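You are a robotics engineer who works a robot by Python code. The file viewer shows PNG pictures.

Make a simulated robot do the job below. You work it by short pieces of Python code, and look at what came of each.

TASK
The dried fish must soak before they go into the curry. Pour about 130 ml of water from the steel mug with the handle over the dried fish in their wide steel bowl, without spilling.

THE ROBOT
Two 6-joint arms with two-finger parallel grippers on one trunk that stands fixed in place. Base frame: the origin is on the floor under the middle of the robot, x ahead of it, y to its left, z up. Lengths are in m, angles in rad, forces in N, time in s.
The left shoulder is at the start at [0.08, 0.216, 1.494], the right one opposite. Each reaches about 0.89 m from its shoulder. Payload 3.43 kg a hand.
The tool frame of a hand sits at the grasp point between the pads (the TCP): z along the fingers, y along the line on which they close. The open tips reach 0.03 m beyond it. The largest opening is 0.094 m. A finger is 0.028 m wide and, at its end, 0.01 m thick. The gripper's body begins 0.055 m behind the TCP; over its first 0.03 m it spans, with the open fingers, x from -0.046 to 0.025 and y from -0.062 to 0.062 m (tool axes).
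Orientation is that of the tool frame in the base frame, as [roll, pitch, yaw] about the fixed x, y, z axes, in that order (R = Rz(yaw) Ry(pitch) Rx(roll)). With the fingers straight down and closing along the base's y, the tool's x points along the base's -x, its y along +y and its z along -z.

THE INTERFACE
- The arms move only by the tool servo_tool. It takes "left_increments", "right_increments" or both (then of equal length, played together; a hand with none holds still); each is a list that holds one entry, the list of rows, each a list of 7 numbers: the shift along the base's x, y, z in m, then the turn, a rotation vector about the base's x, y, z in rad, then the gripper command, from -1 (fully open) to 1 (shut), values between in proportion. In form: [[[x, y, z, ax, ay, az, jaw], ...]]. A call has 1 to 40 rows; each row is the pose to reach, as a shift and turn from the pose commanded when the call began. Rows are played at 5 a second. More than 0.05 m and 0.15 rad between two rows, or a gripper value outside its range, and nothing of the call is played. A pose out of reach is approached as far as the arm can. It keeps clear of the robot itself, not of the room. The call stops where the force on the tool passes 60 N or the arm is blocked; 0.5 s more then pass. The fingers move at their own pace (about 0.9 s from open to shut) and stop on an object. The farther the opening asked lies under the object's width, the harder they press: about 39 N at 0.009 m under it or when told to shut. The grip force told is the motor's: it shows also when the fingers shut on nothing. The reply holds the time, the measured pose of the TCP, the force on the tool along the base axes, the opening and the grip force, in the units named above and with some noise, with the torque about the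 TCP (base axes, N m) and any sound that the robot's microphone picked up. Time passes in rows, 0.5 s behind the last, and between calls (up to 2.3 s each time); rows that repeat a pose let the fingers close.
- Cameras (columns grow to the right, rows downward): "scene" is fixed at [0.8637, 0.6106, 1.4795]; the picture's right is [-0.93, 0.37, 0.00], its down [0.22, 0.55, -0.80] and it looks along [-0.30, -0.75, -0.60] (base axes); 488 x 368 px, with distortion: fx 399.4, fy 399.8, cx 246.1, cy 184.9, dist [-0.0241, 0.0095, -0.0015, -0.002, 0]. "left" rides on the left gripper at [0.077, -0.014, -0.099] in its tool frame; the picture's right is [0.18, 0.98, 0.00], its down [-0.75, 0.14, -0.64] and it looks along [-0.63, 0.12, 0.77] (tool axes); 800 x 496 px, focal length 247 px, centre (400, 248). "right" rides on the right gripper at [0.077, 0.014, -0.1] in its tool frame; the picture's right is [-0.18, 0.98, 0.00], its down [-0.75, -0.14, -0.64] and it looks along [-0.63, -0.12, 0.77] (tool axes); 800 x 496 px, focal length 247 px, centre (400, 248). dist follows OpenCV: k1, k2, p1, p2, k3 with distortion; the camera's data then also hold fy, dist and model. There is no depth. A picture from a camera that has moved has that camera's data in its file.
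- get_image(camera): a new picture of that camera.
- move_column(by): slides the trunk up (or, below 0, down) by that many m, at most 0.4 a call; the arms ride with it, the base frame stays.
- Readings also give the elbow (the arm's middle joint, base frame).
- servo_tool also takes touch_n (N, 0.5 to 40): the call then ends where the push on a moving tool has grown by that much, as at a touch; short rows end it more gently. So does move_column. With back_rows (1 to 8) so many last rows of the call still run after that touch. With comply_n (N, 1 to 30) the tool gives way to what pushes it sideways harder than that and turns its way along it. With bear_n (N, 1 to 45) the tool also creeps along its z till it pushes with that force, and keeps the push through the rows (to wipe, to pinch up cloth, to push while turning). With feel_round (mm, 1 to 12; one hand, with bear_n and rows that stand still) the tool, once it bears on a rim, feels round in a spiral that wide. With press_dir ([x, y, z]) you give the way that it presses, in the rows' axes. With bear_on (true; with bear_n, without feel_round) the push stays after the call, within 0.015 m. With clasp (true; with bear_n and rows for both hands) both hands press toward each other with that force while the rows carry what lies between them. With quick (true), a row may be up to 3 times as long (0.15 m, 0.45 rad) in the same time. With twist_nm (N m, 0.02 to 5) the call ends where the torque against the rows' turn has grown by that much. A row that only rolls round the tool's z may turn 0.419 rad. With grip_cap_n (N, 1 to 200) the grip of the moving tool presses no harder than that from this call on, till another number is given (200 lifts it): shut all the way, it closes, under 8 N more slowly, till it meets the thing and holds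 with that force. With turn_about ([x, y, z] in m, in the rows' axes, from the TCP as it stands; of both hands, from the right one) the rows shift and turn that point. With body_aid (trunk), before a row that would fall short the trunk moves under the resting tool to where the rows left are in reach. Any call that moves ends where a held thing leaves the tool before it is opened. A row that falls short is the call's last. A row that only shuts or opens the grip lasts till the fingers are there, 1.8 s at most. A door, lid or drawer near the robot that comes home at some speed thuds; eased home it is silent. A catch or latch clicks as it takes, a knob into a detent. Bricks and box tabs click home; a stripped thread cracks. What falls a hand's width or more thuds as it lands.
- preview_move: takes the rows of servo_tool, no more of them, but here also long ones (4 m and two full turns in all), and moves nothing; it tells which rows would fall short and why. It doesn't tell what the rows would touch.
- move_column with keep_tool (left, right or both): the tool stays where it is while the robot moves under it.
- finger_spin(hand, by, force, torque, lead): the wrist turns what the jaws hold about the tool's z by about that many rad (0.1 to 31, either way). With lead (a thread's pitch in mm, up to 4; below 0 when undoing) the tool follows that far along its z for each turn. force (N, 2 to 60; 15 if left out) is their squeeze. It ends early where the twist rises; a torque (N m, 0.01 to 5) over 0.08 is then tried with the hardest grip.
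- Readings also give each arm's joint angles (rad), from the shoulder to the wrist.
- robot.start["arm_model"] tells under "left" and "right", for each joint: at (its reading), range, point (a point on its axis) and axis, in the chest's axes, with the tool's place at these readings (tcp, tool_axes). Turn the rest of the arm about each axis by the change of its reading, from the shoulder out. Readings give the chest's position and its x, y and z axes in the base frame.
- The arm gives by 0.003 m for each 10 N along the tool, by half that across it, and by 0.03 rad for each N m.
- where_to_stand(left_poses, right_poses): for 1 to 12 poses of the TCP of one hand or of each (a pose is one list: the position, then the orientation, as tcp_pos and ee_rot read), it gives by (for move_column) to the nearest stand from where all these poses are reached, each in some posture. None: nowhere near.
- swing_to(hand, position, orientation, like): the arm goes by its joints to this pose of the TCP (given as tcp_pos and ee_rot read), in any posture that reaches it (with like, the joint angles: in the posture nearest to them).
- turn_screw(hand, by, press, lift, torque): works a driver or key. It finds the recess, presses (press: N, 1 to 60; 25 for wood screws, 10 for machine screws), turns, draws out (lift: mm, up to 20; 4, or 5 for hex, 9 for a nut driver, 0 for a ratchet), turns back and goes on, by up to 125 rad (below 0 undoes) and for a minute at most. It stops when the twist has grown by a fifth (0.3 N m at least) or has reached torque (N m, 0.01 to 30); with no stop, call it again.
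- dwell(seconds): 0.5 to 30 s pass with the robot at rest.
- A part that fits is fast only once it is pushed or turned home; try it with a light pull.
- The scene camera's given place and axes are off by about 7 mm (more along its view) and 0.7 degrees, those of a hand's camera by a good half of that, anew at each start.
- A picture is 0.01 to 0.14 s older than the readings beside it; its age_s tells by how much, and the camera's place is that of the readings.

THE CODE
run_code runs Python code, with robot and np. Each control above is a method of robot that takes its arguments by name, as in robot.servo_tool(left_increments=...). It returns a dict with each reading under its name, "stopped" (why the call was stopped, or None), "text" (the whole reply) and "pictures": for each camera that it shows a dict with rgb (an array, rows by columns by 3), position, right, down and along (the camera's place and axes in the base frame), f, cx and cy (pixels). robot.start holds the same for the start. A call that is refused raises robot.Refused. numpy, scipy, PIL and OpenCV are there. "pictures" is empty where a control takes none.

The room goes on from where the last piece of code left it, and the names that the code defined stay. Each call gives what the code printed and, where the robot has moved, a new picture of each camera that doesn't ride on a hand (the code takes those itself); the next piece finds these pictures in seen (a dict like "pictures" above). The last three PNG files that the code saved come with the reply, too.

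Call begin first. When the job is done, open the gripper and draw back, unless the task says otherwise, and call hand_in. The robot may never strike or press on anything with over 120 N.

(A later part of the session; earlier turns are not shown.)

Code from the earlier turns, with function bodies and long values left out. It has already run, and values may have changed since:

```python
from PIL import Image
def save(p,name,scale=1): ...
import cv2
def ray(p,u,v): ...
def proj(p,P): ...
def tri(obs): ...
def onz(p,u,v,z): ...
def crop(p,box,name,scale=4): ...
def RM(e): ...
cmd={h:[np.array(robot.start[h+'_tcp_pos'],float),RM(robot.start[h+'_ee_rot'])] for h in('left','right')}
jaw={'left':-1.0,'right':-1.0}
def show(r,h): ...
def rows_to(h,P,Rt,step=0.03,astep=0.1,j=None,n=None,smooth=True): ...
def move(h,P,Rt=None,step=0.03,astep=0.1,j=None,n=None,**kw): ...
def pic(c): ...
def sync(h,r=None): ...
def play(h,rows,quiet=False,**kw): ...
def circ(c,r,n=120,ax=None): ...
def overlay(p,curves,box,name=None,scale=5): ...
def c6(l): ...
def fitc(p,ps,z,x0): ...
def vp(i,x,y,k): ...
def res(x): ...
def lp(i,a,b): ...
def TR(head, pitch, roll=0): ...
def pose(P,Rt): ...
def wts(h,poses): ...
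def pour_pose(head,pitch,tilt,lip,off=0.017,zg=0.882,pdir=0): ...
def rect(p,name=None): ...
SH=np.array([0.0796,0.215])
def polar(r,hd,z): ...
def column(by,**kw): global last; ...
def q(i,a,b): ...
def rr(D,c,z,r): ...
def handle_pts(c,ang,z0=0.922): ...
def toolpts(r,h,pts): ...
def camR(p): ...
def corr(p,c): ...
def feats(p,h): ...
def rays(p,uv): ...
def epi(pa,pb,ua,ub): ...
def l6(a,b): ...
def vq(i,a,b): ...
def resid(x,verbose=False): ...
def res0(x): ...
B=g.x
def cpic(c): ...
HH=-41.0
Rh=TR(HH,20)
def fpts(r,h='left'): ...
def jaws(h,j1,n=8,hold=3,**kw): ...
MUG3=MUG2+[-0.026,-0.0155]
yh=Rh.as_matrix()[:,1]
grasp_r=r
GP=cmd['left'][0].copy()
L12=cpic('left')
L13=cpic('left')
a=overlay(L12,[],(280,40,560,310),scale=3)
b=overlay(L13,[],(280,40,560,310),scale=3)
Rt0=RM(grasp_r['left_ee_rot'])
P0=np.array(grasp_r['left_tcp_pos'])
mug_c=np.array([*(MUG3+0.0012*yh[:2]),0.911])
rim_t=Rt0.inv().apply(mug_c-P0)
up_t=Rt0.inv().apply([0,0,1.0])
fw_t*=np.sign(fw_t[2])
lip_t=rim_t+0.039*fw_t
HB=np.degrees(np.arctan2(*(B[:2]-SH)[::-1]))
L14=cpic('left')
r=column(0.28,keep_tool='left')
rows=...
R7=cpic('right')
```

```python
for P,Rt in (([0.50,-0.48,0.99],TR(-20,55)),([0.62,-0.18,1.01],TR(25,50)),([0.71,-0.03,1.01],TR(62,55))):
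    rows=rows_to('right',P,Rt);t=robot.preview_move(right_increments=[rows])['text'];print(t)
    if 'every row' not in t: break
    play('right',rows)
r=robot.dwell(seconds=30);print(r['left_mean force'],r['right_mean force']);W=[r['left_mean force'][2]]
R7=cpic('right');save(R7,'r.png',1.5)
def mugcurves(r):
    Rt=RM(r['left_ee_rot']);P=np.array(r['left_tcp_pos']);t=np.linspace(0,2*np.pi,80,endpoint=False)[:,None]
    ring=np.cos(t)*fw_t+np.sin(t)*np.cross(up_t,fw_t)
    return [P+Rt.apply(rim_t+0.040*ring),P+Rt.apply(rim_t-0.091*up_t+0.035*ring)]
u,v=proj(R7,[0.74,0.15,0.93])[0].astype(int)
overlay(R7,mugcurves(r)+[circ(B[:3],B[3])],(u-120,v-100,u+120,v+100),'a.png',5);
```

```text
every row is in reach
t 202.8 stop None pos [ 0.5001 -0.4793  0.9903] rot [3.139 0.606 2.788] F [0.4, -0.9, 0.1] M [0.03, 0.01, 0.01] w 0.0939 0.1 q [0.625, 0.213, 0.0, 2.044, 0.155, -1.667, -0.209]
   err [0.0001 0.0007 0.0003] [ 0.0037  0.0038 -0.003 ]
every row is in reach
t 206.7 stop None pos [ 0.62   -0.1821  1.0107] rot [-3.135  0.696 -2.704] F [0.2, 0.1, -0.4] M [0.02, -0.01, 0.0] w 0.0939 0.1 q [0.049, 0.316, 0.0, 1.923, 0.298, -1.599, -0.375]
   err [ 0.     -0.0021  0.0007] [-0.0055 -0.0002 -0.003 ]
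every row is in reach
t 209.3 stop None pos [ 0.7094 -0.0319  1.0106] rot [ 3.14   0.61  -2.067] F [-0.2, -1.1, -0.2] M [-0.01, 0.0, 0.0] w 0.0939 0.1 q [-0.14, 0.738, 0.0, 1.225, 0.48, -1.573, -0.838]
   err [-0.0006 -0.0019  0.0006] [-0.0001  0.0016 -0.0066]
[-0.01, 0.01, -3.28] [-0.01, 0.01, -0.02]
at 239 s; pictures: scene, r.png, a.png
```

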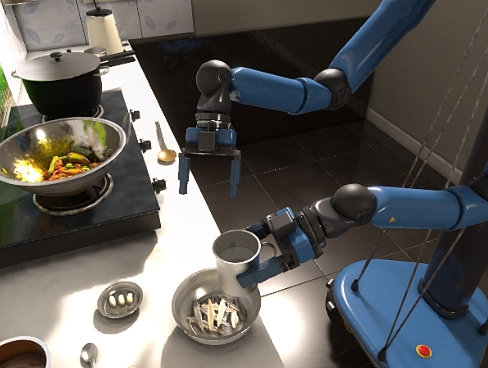

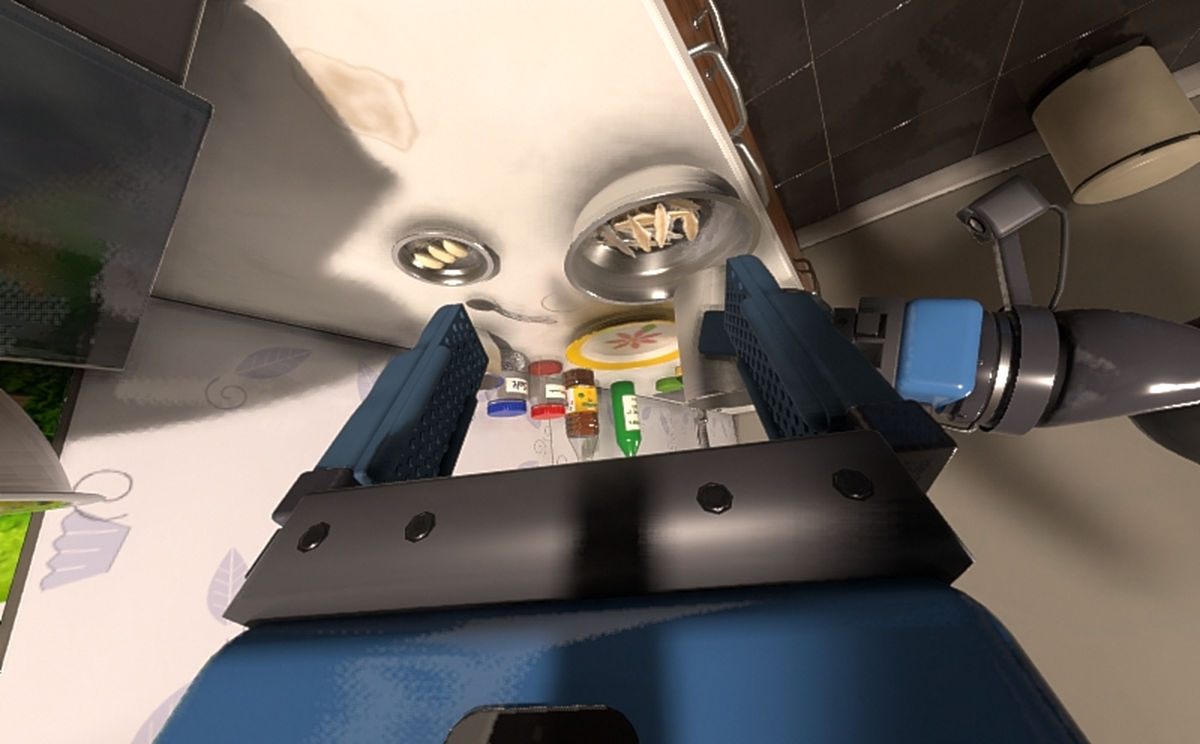

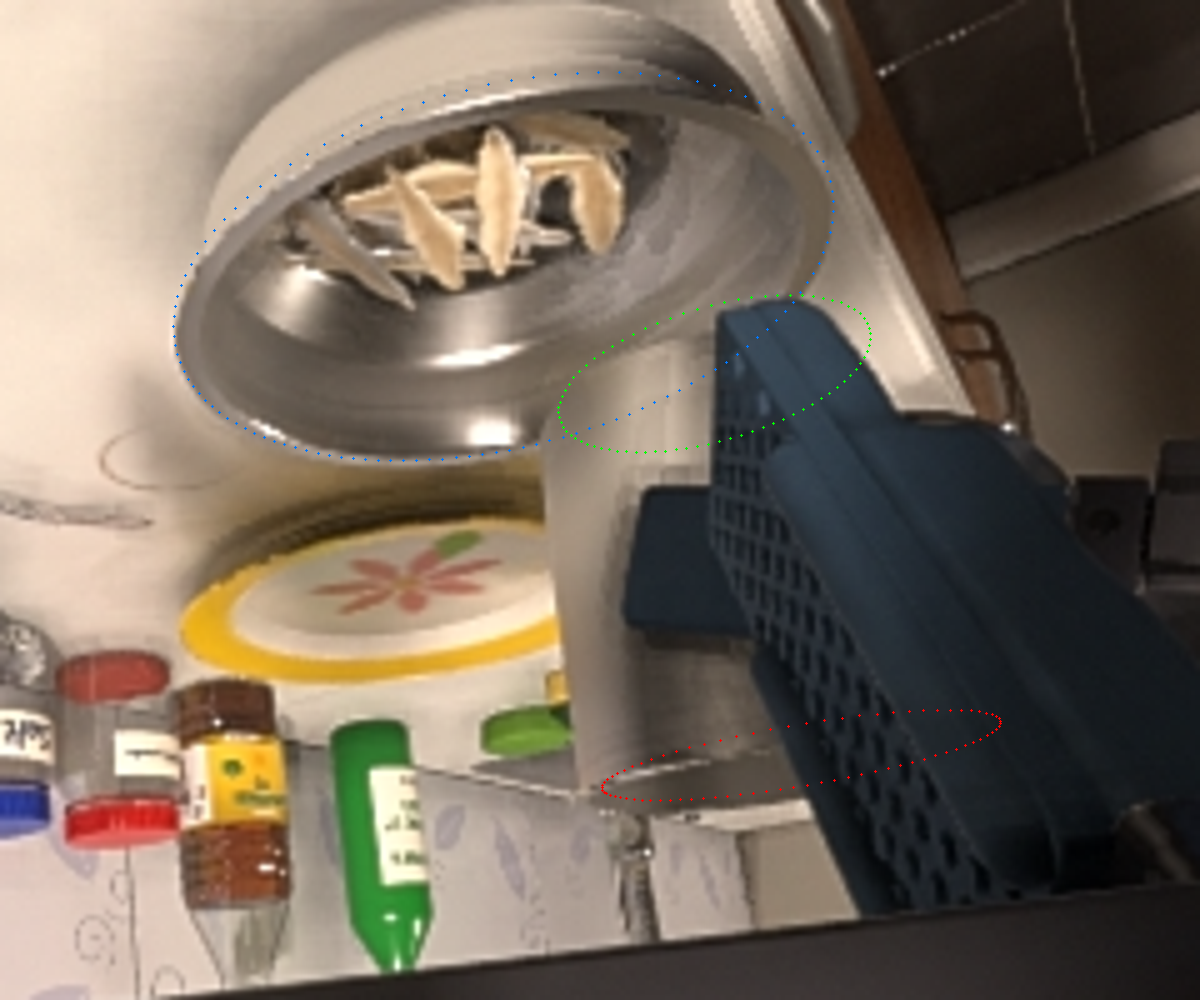

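```python
def Vmodel(th,Rt=0.0366,Rb=0.0345,H=0.089):
    z=(np.arange(400)+.5)/400*H;Rz=Rb+(Rt-Rb)*z/H
    x0=Rt-(H-z)/np.tan(np.radians(max(th,1e-3)));c=np.clip(x0/Rz,-1,1)
    return ((Rz**2*(np.arccos(c)-c*np.sqrt(1-c*c))).sum()*H/400)*1e6
z=(np.arange(400)+.5)/400*0.055;V0=(np.pi*(0.0345+0.0021*z/0.089)**2).mean()*0.055*1e6;print('V0',V0)
print([(t,round(V0-Vmodel(t))) for t in range(40,76,2)])
fwb=np.array([np.cos(np.radians(HB)),np.sin(np.radians(HB)),0])
def ppose(th):
    Rt=TR(HB,20+th)
    ahead=np.interp(th,[0,40,55,70],[-0.012,0.002,0.008,0.015]);low=np.interp(th,[0,40,70],[0.905,0.885,0.883])
    lip=np.array([B[0],B[1],low+0.091*np.cos(np.radians(th))])+ahead*fwb
    return lip-Rt.apply(lip_t),Rt
def tilt_rows(ths):
    p0,R0=cmd['left'];out=[]
    for t in ths:
        P,Rt=ppose(t);out.append([*map(float,P-p0),*map(float,(Rt*R0.inv()).as_rotvec()),jaw['left']])
    return out
def ramp(a,b,n): return a+(b-a)*(0.5-0.5*np.cos(np.pi*np.arange(1,n+1)/n))
def state(r):
    Rt=RM(r['left_ee_rot']);u=Rt.apply(up_t)
    return np.degrees(np.arccos(u[2])),np.array(r['left_tcp_pos'])+Rt.apply(lip_t)
print(ppose(0)[0],cmd['left'][0])
print(robot.preview_move(left_increments=[tilt_rows(np.linspace(0,74,38))])['text'])
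move('left',*ppose(0),n=6)
r=play('left',tilt_rows(ramp(0,35,28)))
r=robot.dwell(seconds=10);print(r['left_mean force'],state(r))
def look(r,name='a.png'):
    a=cpic('right');b=cpic('left');c=pic('scene')
    A=overlay(a,[],(340,90,540,290),scale=4)[::-1,::-1];Cc=overlay(c,[],(160,210,320,368),scale=5)
    Cc=cv2.resize(Cc,(800,800))
    Image.fromarray(np.hstack([A,Cc])).save(name);return a,b,c
a,b,c=look(r);save(b,'l.png',1.5)
```

```text
V0 213.4935644989147
[(40, -14), (42, -6), (44, 4), (46, 14), (48, 25), (50, 36), (52, 49), (54, 61), (56, 74), (58, 87), (60, 99), (62, 111), (64, 123), (66, 134), (68, 144), (70, 154), (72, 163), (74, 172)]
[0.6941 0.1557 0.9653] [0.6959 0.157  0.9673]
every row is in reach
t 240.5 stop None pos [0.6939 0.1535 0.9672] rot [-3.139  1.229  3.044] F [0.5, -0.2, -3.5] M [0.03, 0.06, 0.0] w 0.073 37.9 q [-0.099, 0.199, 0.0, 1.648, 0.002, -0.616, -0.002]
   err [-0.0002 -0.0022  0.0019] [-0.0016 -0.0072 -0.0036]
t 246.2 stop None pos [0.699  0.153  0.9688] rot [3.141 0.615 3.041] F [-0.5, 0.3, -3.5] M [-0.05, 0.01, 0.0] w 0.073 38.7 q [-0.099, 0.487, 0.0, 1.541, 0.0, -1.41, -0.002]
   err [ 0.0005 -0.0023  0.0009] [ 0.0001 -0.0042 -0.0038]
[0.09, -0.08, -3.2] (np.float64(34.549866503981605), array([0.7608, 0.1466, 0.9633]))
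at 256 s; pictures: scene, a.png, l.png
```

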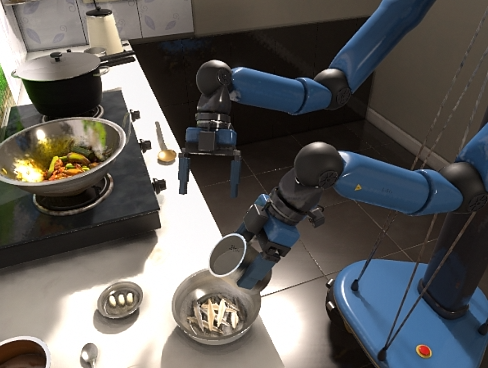

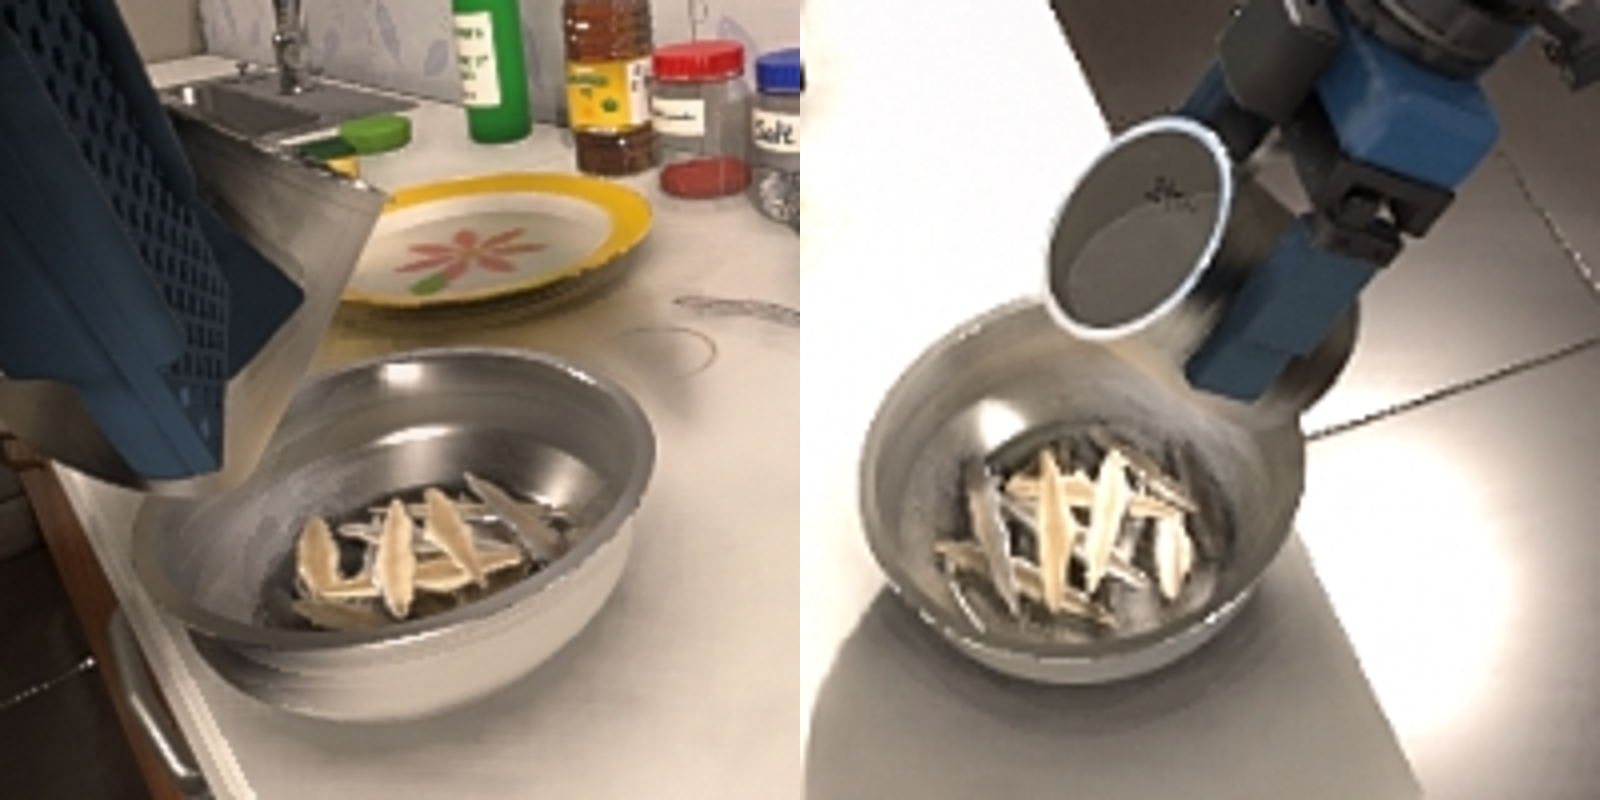

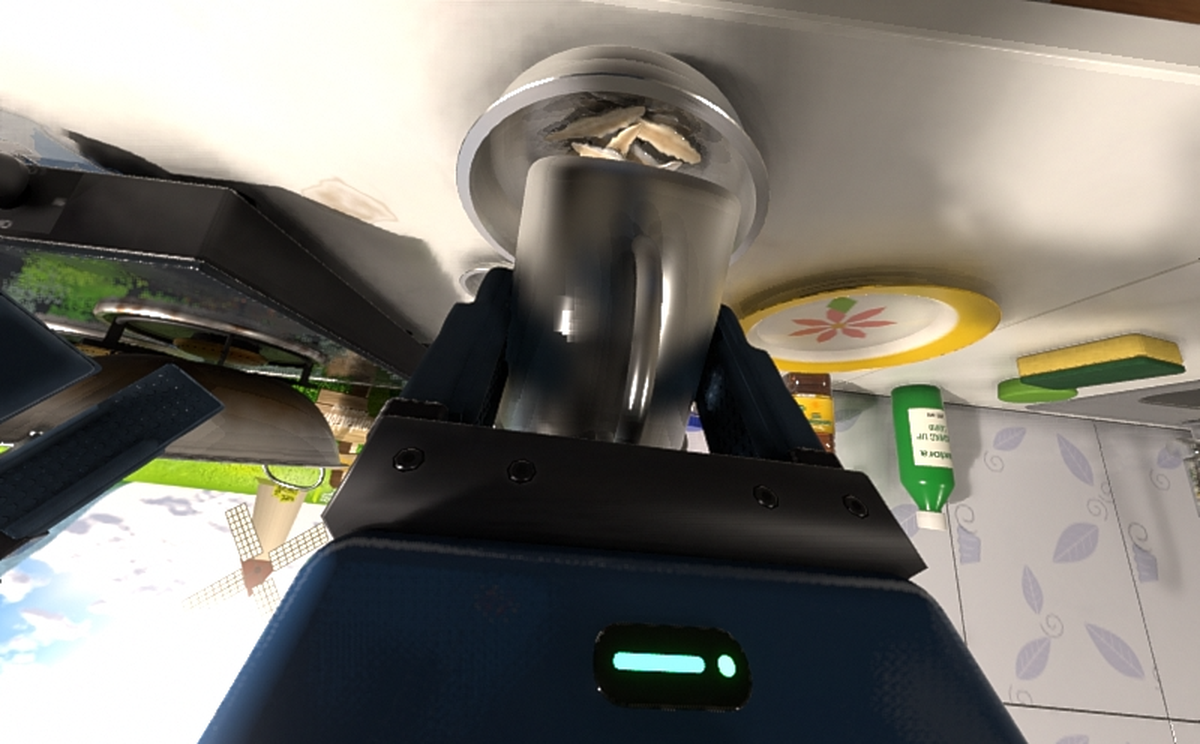

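```python
r=play('left',tilt_rows(ramp(35,56,28)))
a,b,c=look(r,'a.png')
r=robot.dwell(seconds=2);print(r['left_mean force'],state(r))
r=robot.dwell(seconds=12);print(r['left_mean force'],state(r),(3.275+r['left_mean force'][2])/9.81*1000)
a,b,c=look(r,'b.png');save(b,'l.png',1.5)
```

```text
t 262.1 stop None pos [0.7147 0.1534 0.965 ] rot [3.139 0.25  3.039] F [-0.4, -0.2, -3.1] M [-0.02, 0.0, -0.01] w 0.073 38.7 q [-0.099, 0.749, 0.0, 1.161, -0.002, -1.658, -0.002]
   err [ 0.0018 -0.0005  0.0025] [ 0.0019 -0.0059 -0.0055]
[-0.01, -0.12, -2.8] (np.float64(55.5197959987097), array([0.7702, 0.1478, 0.9377]))
[0.04, -0.01, -2.54] (np.float64(55.5197959987097), array([0.7702, 0.1478, 0.9377])) 74.92354740061161
at 277 s; pictures: scene, a.png, b.png, l.png
```

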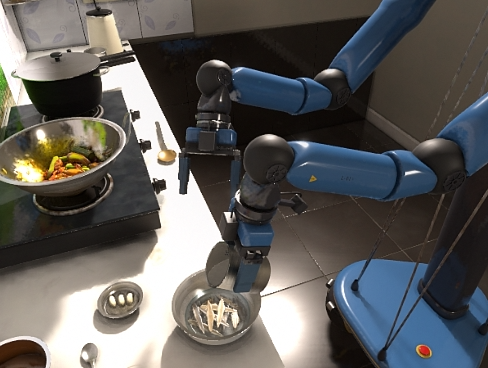

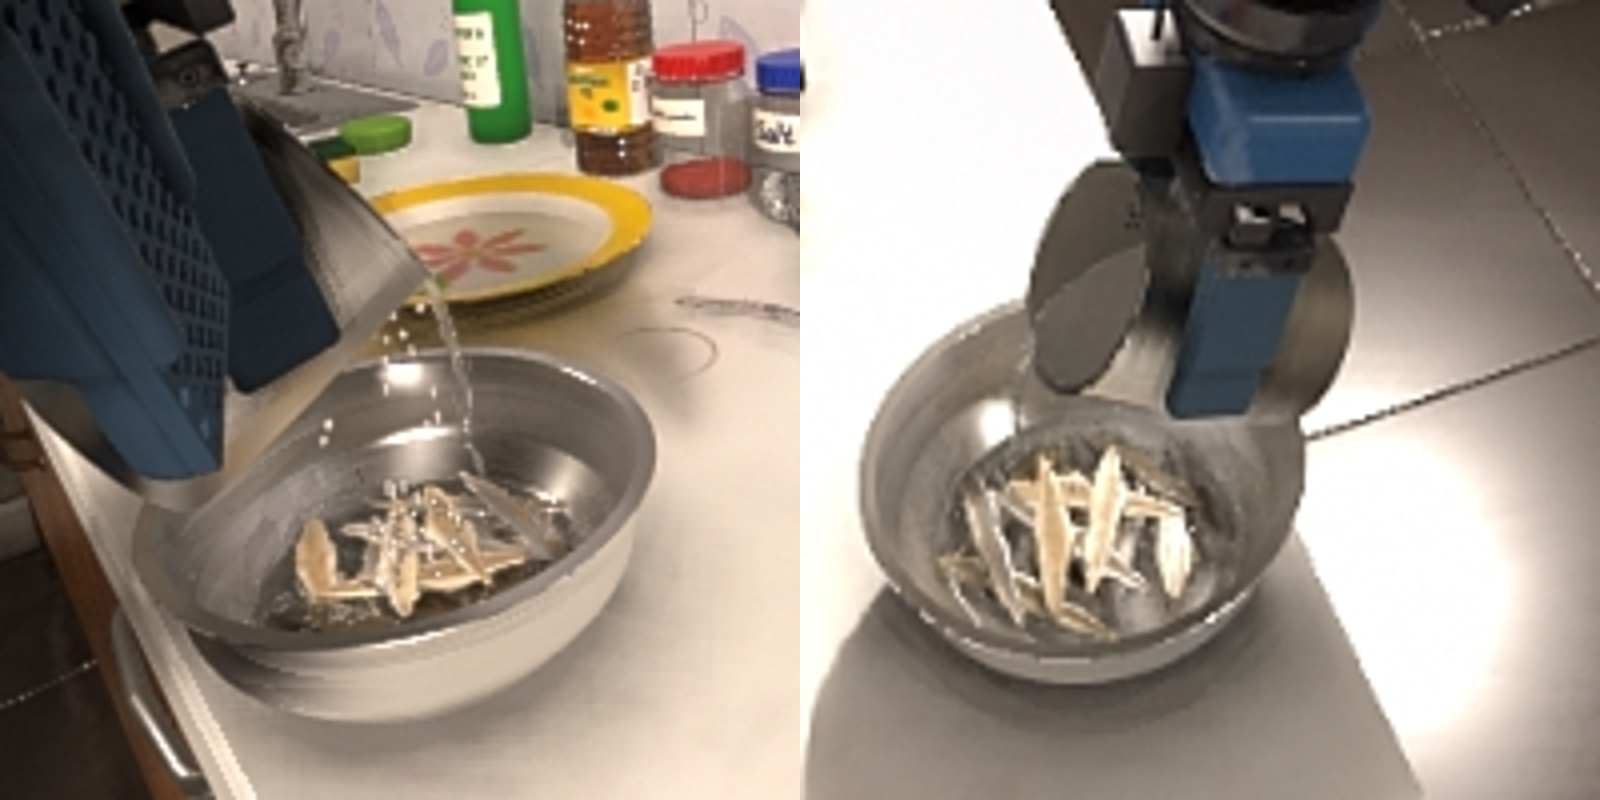

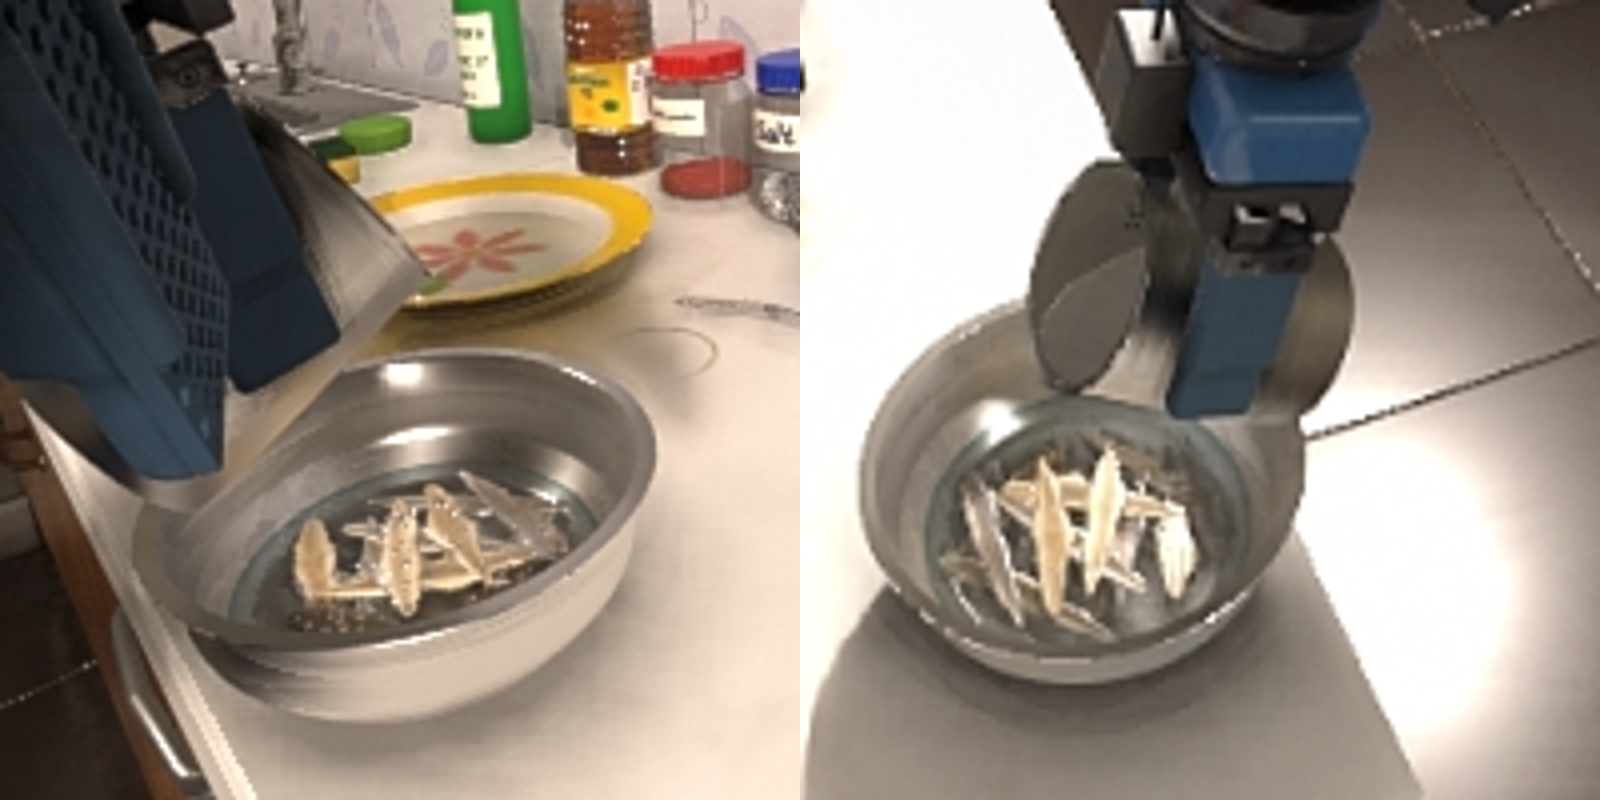

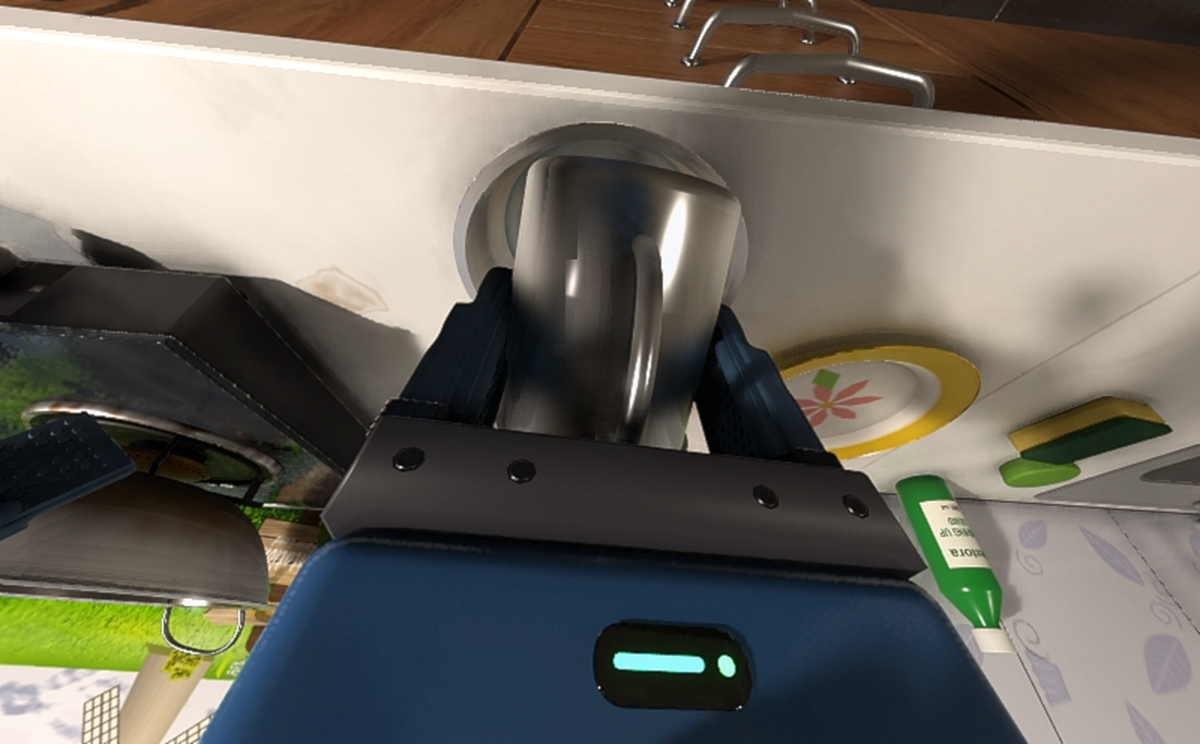

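```python
r=robot.dwell(seconds=12);print(r['left_mean force'],(3.275+r['left_mean force'][2])/9.81*1000)
r=play('left',tilt_rows(ramp(56,64,10)))
a,b,c=look(r,'a.png')
r=robot.dwell(seconds=6);print(r['left_mean force'],state(r))
r=robot.dwell(seconds=30);print(r['left_mean force'],state(r),(3.275+r['left_mean force'][2])/9.81*1000,V0-Vmodel(state(r)[0]))
a,b,c=look(r,'b.png');save(b,'l.png',1.5)
```

```text
[0.01, -0.03, -2.51] 77.9816513761468
t 292.3 stop None pos [0.7211 0.1521 0.9606] rot [-3.138  0.113  3.043] F [-0.6, 0.2, -2.6] M [0.0, -0.04, -0.02] w 0.0731 38.1 q [-0.098, 0.878, 0.0, 0.916, 0.005, -1.682, -0.002]
   err [ 0.0001 -0.001   0.0021] [-0.0044 -0.0079 -0.0026]
[0.13, 0.04, -2.1] (np.float64(63.370270442346595), array([0.7728, 0.1476, 0.9263]))
[-0.06, 0.04, -2.06] (np.float64(63.370270442346595), array([0.7728, 0.1476, 0.9263])) 123.85321100917429 119.09811291599287
at 329 s; pictures: scene, a.png, b.png, l.png
```

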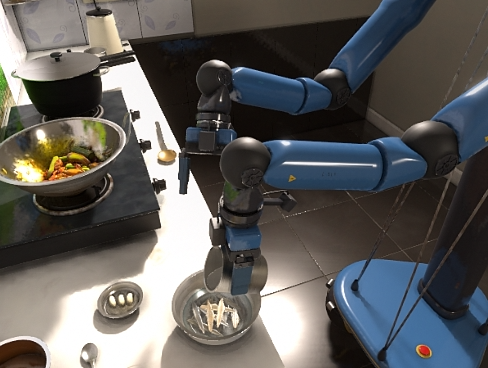

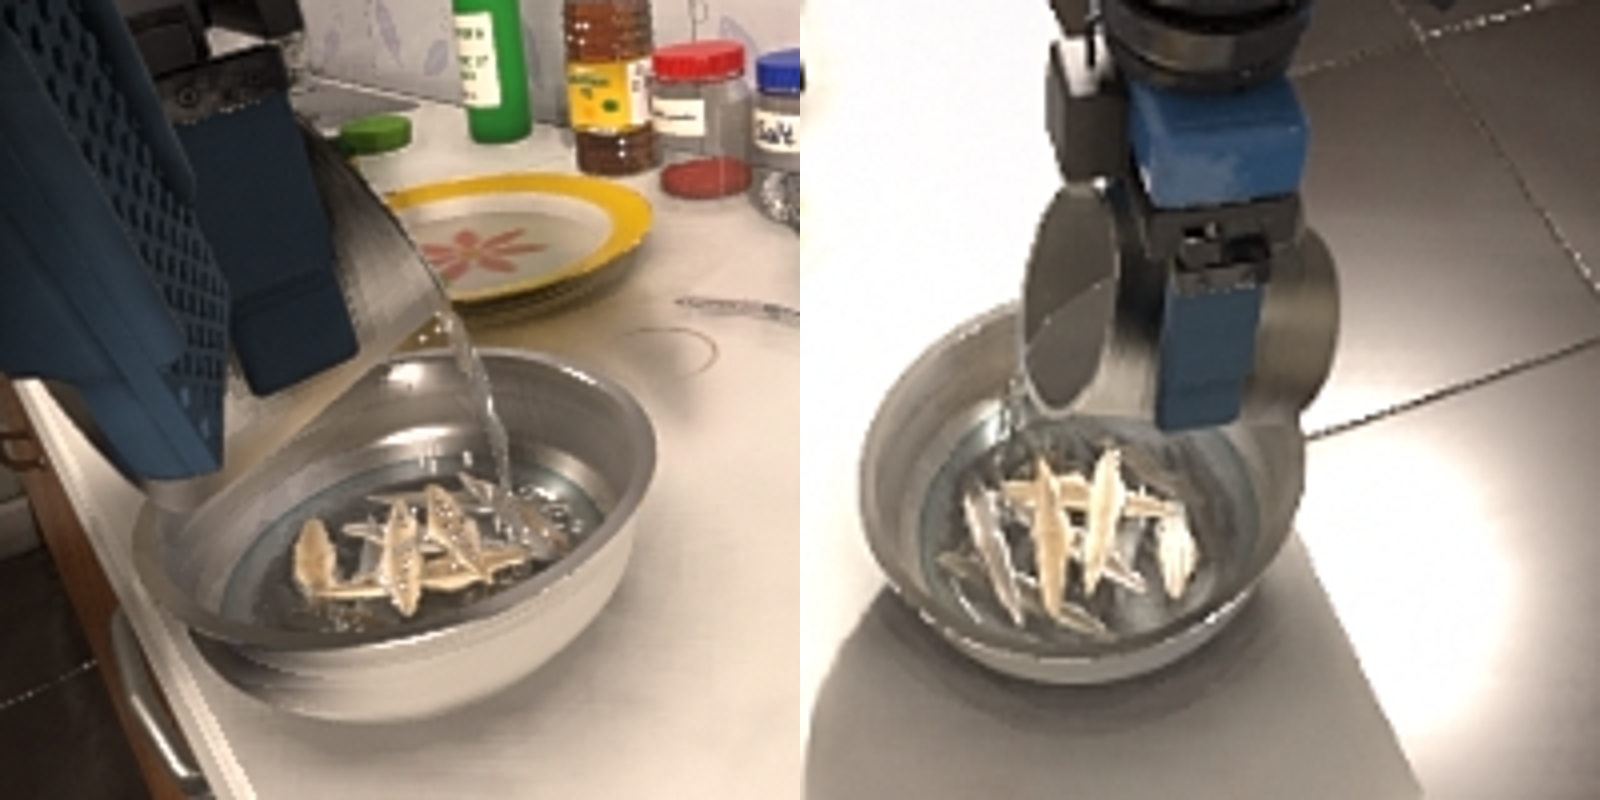

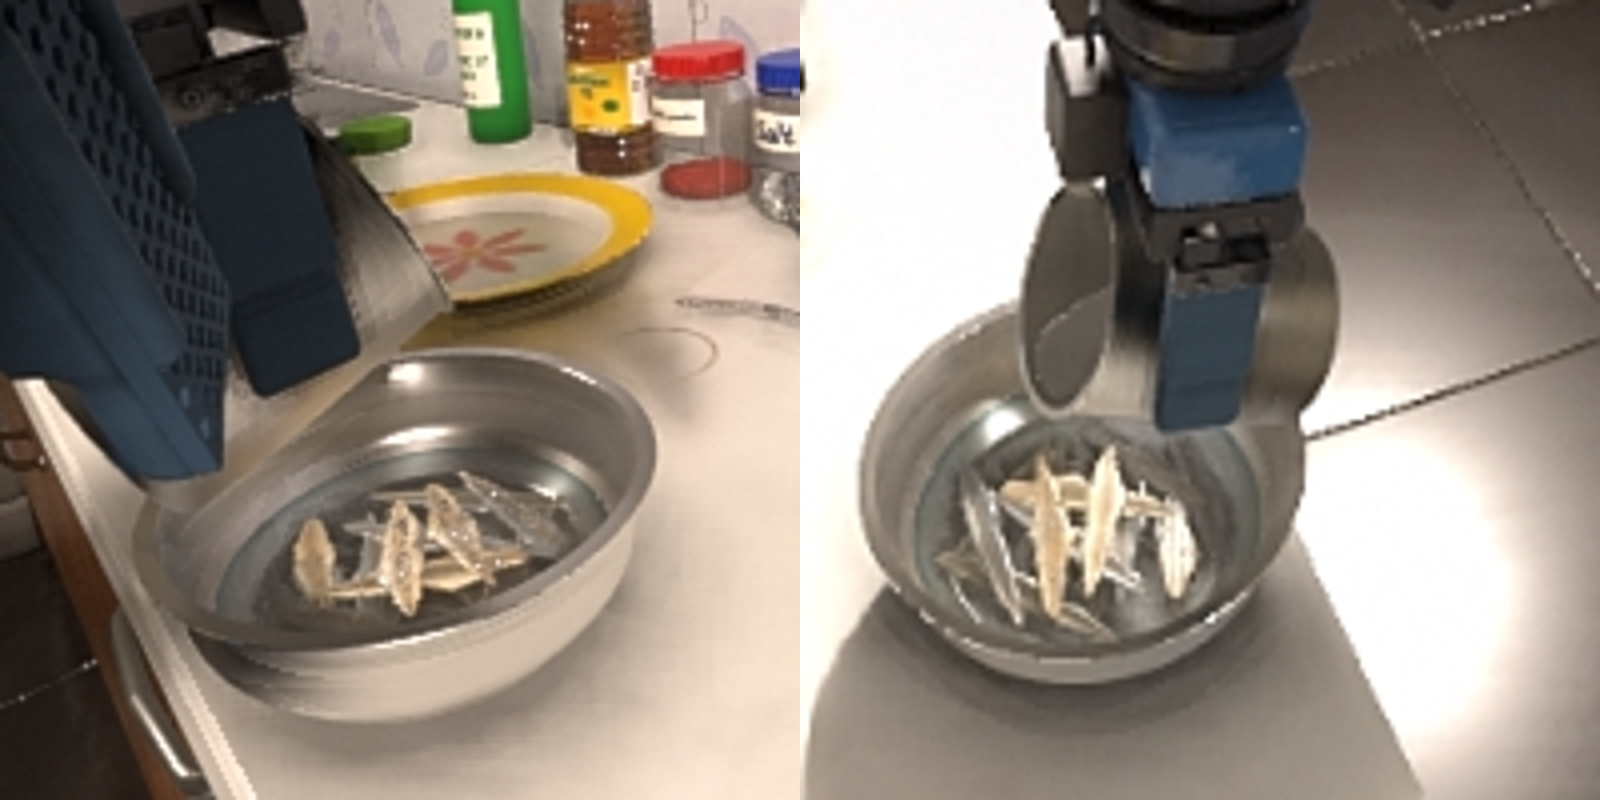

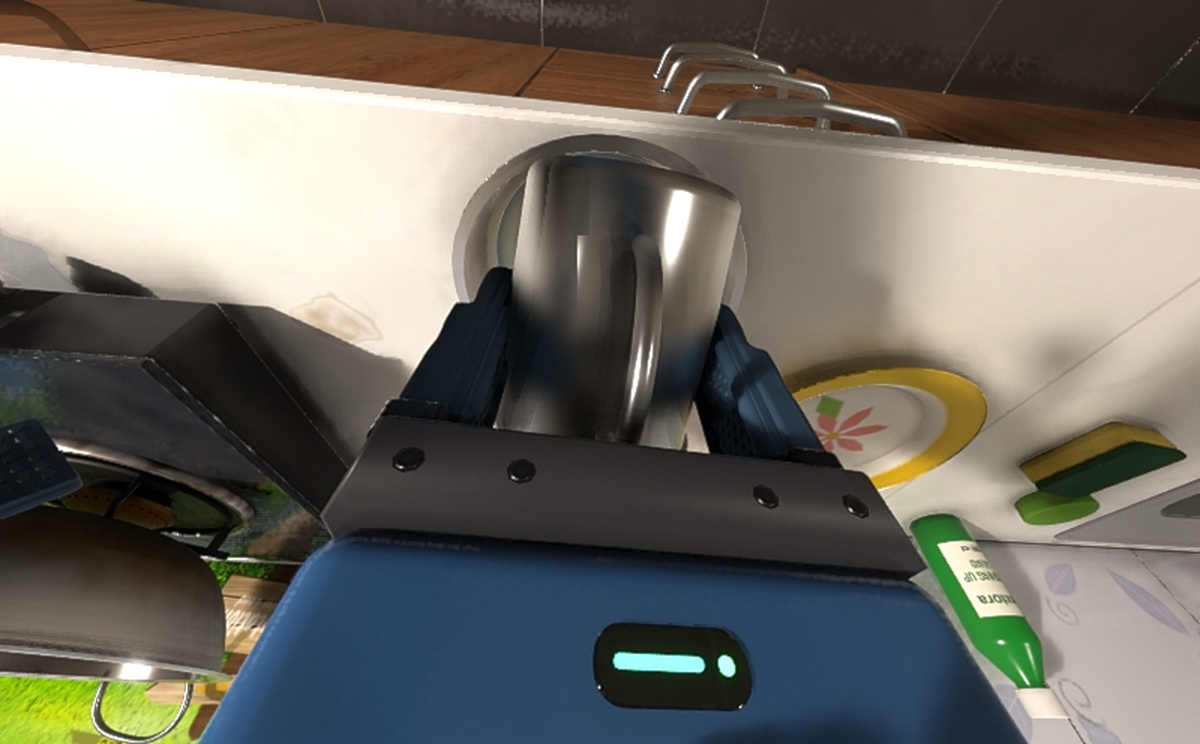

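```python
r=play('left',tilt_rows(ramp(64,65.3,3)))
r=robot.dwell(seconds=5)
r=robot.dwell(seconds=12);print(r['left_mean force'],state(r),(3.275+r['left_mean force'][2])/9.81*1000,V0-Vmodel(state(r)[0]))
r=play('left',tilt_rows(ramp(65.3,0,38)))
r=robot.dwell(seconds=30);print(r['left_mean force'],state(r),(3.275+r['left_mean force'][2])/9.81*1000)
a,b,c=look(r,'b.png');save(a,'r.png',1.5)
```

```text
t 329.8 stop None pos [0.7225 0.1535 0.9591] rot [3.141 0.091 3.042] F [0.5, 0.4, -1.3] M [0.02, -0.04, -0.02] w 0.0731 37.5 q [-0.099, 0.906, 0.0, 0.86, -0.002, -1.676, -0.002]
   err [0.0001 0.0005 0.0014] [-0.0003 -0.009  -0.0031]
[0.01, -0.07, -2.08] (np.float64(64.63003097204093), array([0.7731, 0.1482, 0.9233])) 121.81447502548417 126.12141401858432
t 354.5 stop None pos [0.696  0.1546 0.9668] rot [-3.139  1.222  3.045] F [0.4, -1.2, -2.2] M [-0.03, 0.06, -0.04] w 0.0731 38.1 q [-0.098, 0.201, 0.0, 1.646, 0.007, -0.627, -0.005]
   err [ 0.0019 -0.0011  0.0015] [-0.0009 -0.0002 -0.0026]
[0.0, -0.05, -2.01] (np.float64(0.2493254798320591), array([0.75  , 0.1493, 0.9978])) 128.95005096839958
at 385 s; pictures: scene, b.png, r.png
```

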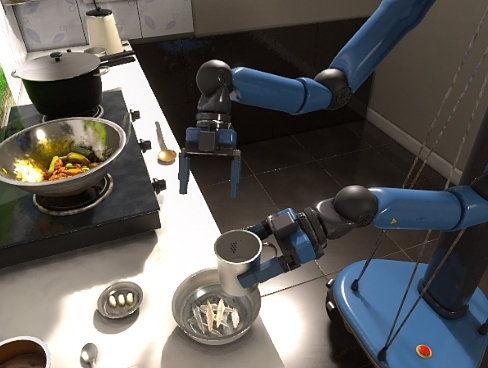

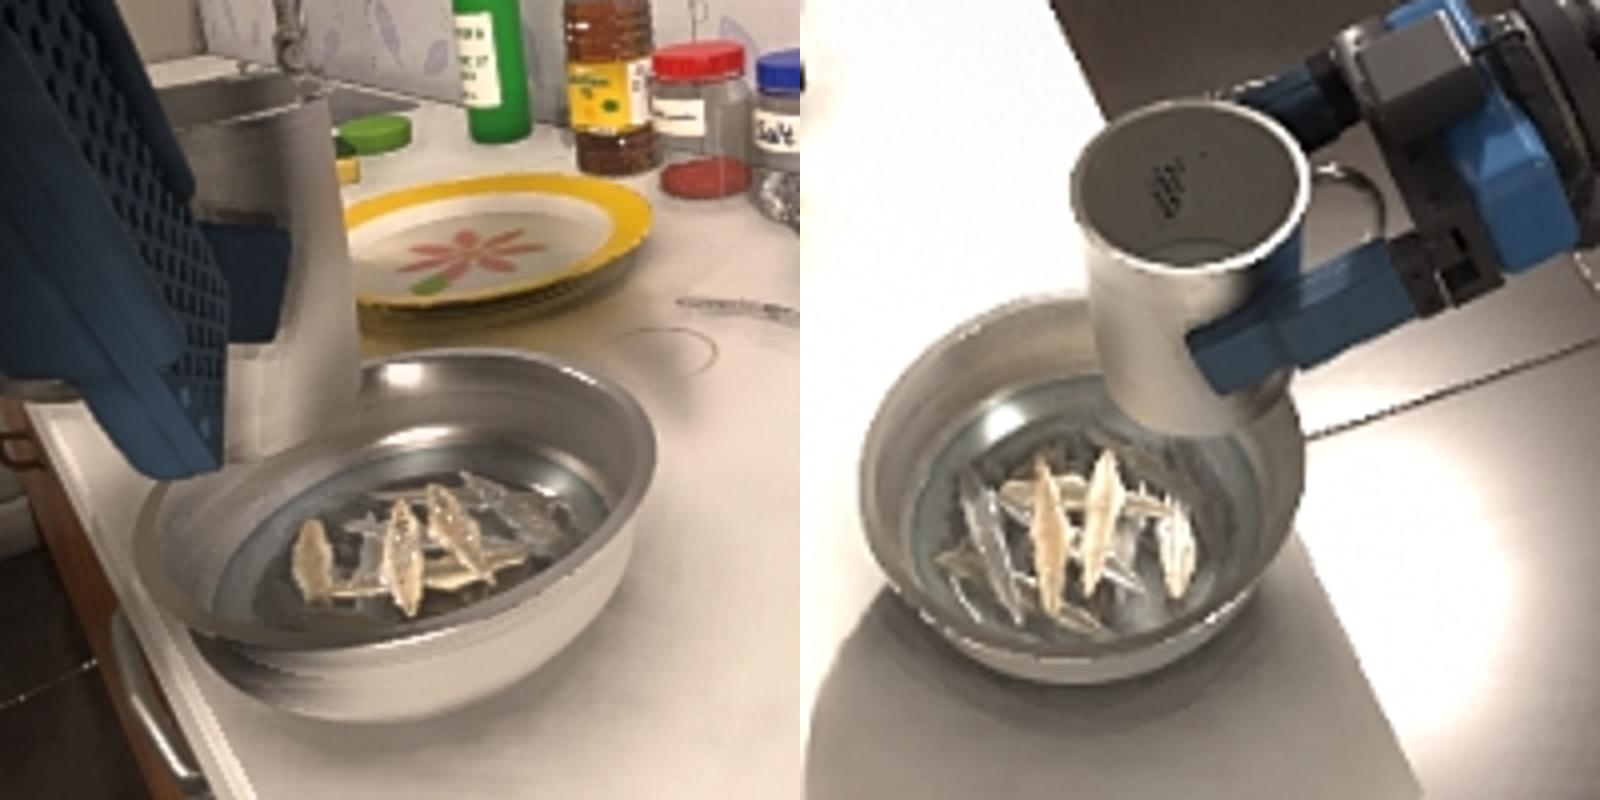

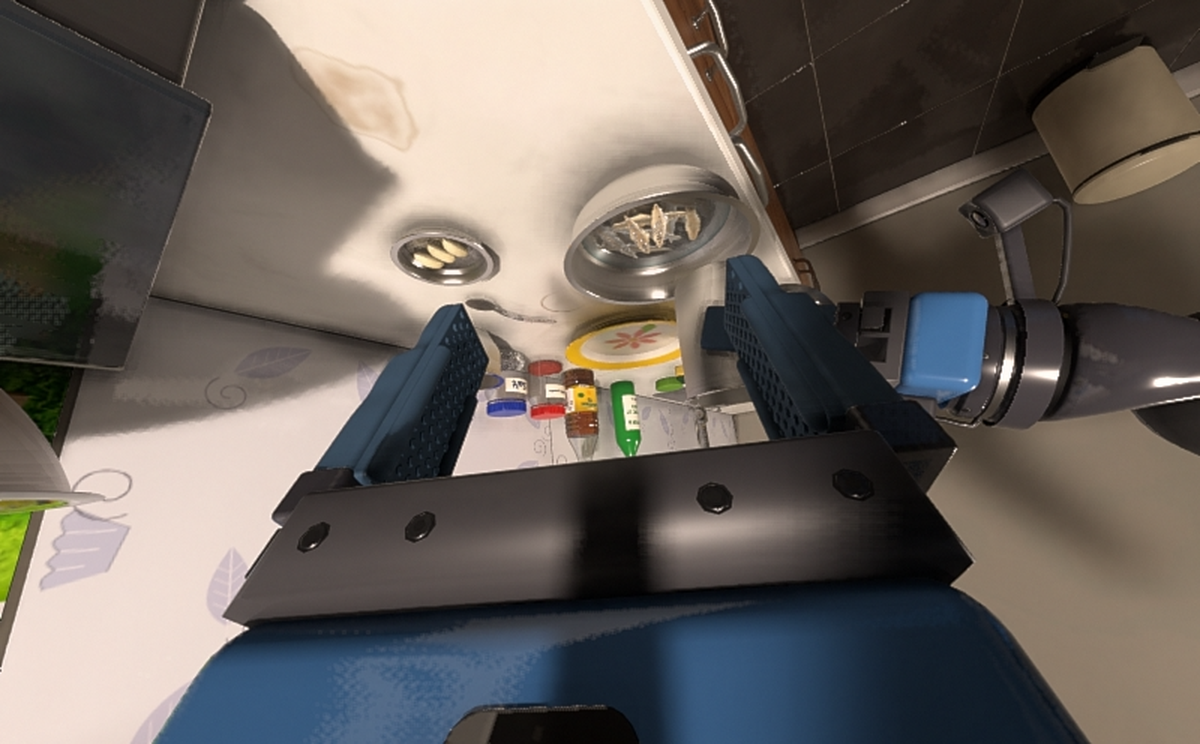

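```python
r=robot.dwell(seconds=30);print(r['left_mean force'],(3.275+r['left_mean force'][2])/9.81*1000)
ok=True
for P,Rt in (([0.62,-0.18,1.01],TR(25,50)),([0.50,-0.48,0.99],TR(-20,55)),([0.40,-0.62,0.96],TR(-50,70))):
    rows=rows_to('right',P,Rt);t=robot.preview_move(right_increments=[rows])['text'];print(t)
    if 'every row' not in t: ok=False;break
    play('right',rows)
if ok:
    move('left',polar(0.62,HB,0.98),TR(HB,20),n=5)
    r=column(-0.28,keep_tool='left')
    rows=rows_to('left',polar(0.78,HH,0.965),Rh,n=40);t=robot.preview_move(left_increments=[rows])['text'];print(t)
    if 'every row' in t: play('left',rows)
save(cpic('left'),'l.png',1.5)
```

```text
[0.02, 0.06, -2.0] 129.96941896024464
every row is in reach
t 417.0 stop None pos [ 0.6204 -0.1806  1.01  ] rot [-3.138  0.698 -2.704] F [-0.5, -0.4, 0.3] M [0.0, 0.01, 0.03] w 0.0939 0.1 q [0.047, 0.318, 0.0, 1.916, 0.302, -1.593, -0.377]
   err [ 0.0004 -0.0006  0.    ] [-0.0025 -0.001  -0.001 ]
every row is in reach
t 421.1 stop None pos [ 0.4995 -0.4823  0.9898] rot [3.137 0.61  2.792] F [0.1, -0.8, 0.6] M [0.0, -0.01, -0.01] w 0.0939 0.1 q [0.634, 0.211, 0.0, 2.044, 0.164, -1.662, -0.22]
   err [-0.0005 -0.0023 -0.0002] [ 0.0038 -0.0005  0.0021]
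every row is in reach
t 423.4 stop None pos [ 0.4004 -0.6208  0.9598] rot [-3.141  0.352  2.269] F [0.1, 0.0, 0.0] M [-0.01, -0.04, -0.01] w 0.0939 0.1 q [0.908, 0.356, 0.0, 1.806, 0.014, -1.812, -0.03]
   err [ 0.0004 -0.0008 -0.0002] [-0.0026 -0.0015 -0.0001]
t 424.9 stop None pos [0.6968 0.155  0.9806] rot [-3.137  1.221  3.043] F [0.1, 0.2, -1.9] M [-0.02, 0.07, 0.0] w 0.0731 37.7 q [-0.096, 0.216, 0.0, 1.674, 0.009, -0.667, -0.007]
   err [ 0.0001 -0.0003  0.0006] [-0.0015  0.0009 -0.0065]
t: 429.6
left_tcp_pos: [0.6968, 0.1549, 0.9823]
left_ee_rot: [-3.137, 1.221, 3.043]
left_contact_force: [-0.1, 0.5, -2.6]
left_moment: [-0.01, 0.05, -0.01]
left_gripper_width: 0.0731
left_gripper_force: 38.2
left_joint angles: [-0.098, 0.639, 0.0, 2.018, 0.003, -1.435, 0.0]
left_elbow: [0.3268, 0.1925, 0.7889]
right_tcp_pos: [0.4002, -0.6206, 0.6807]
right_ee_rot: [-3.141, 0.352, 2.269]
right_contact_force: [-1.1, 0.1, -0.7]
right_moment: [-0.03, 0.01, 0.0]
right_gripper_width: 0.0939
right_gripper_force: 0.0
right_joint angles: [0.906, 0.351, 0.0, 1.801, 0.012, -1.801, -0.03]
right_elbow: [0.1794, -0.3427, 0.7291]
trunk travel left (down, up): [-0.386, 0.454]
chest position: [0.0011, -0.0003, 1.0565]
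chest axes: [[1.0, 0.0, -0.0004], [0.0, 1.0, 0.0], [0.0004, 0.0, 1.0]]
every row is in reach
t 438.2 stop None pos [ 0.6678 -0.2982  0.9645] rot [3.131 1.223 2.425] F [0.0, -0.2, -1.9] M [0.02, 0.05, -0.03] w 0.0731 38.4 q [-0.721, 0.93, 0.0, 1.292, -0.016, -0.998, 0.009]
   err [-0.0005 -0.0015 -0.0005] [ 0.0019 -0.0033  0.0089]
at 438 s; pictures: scene, l.png
```

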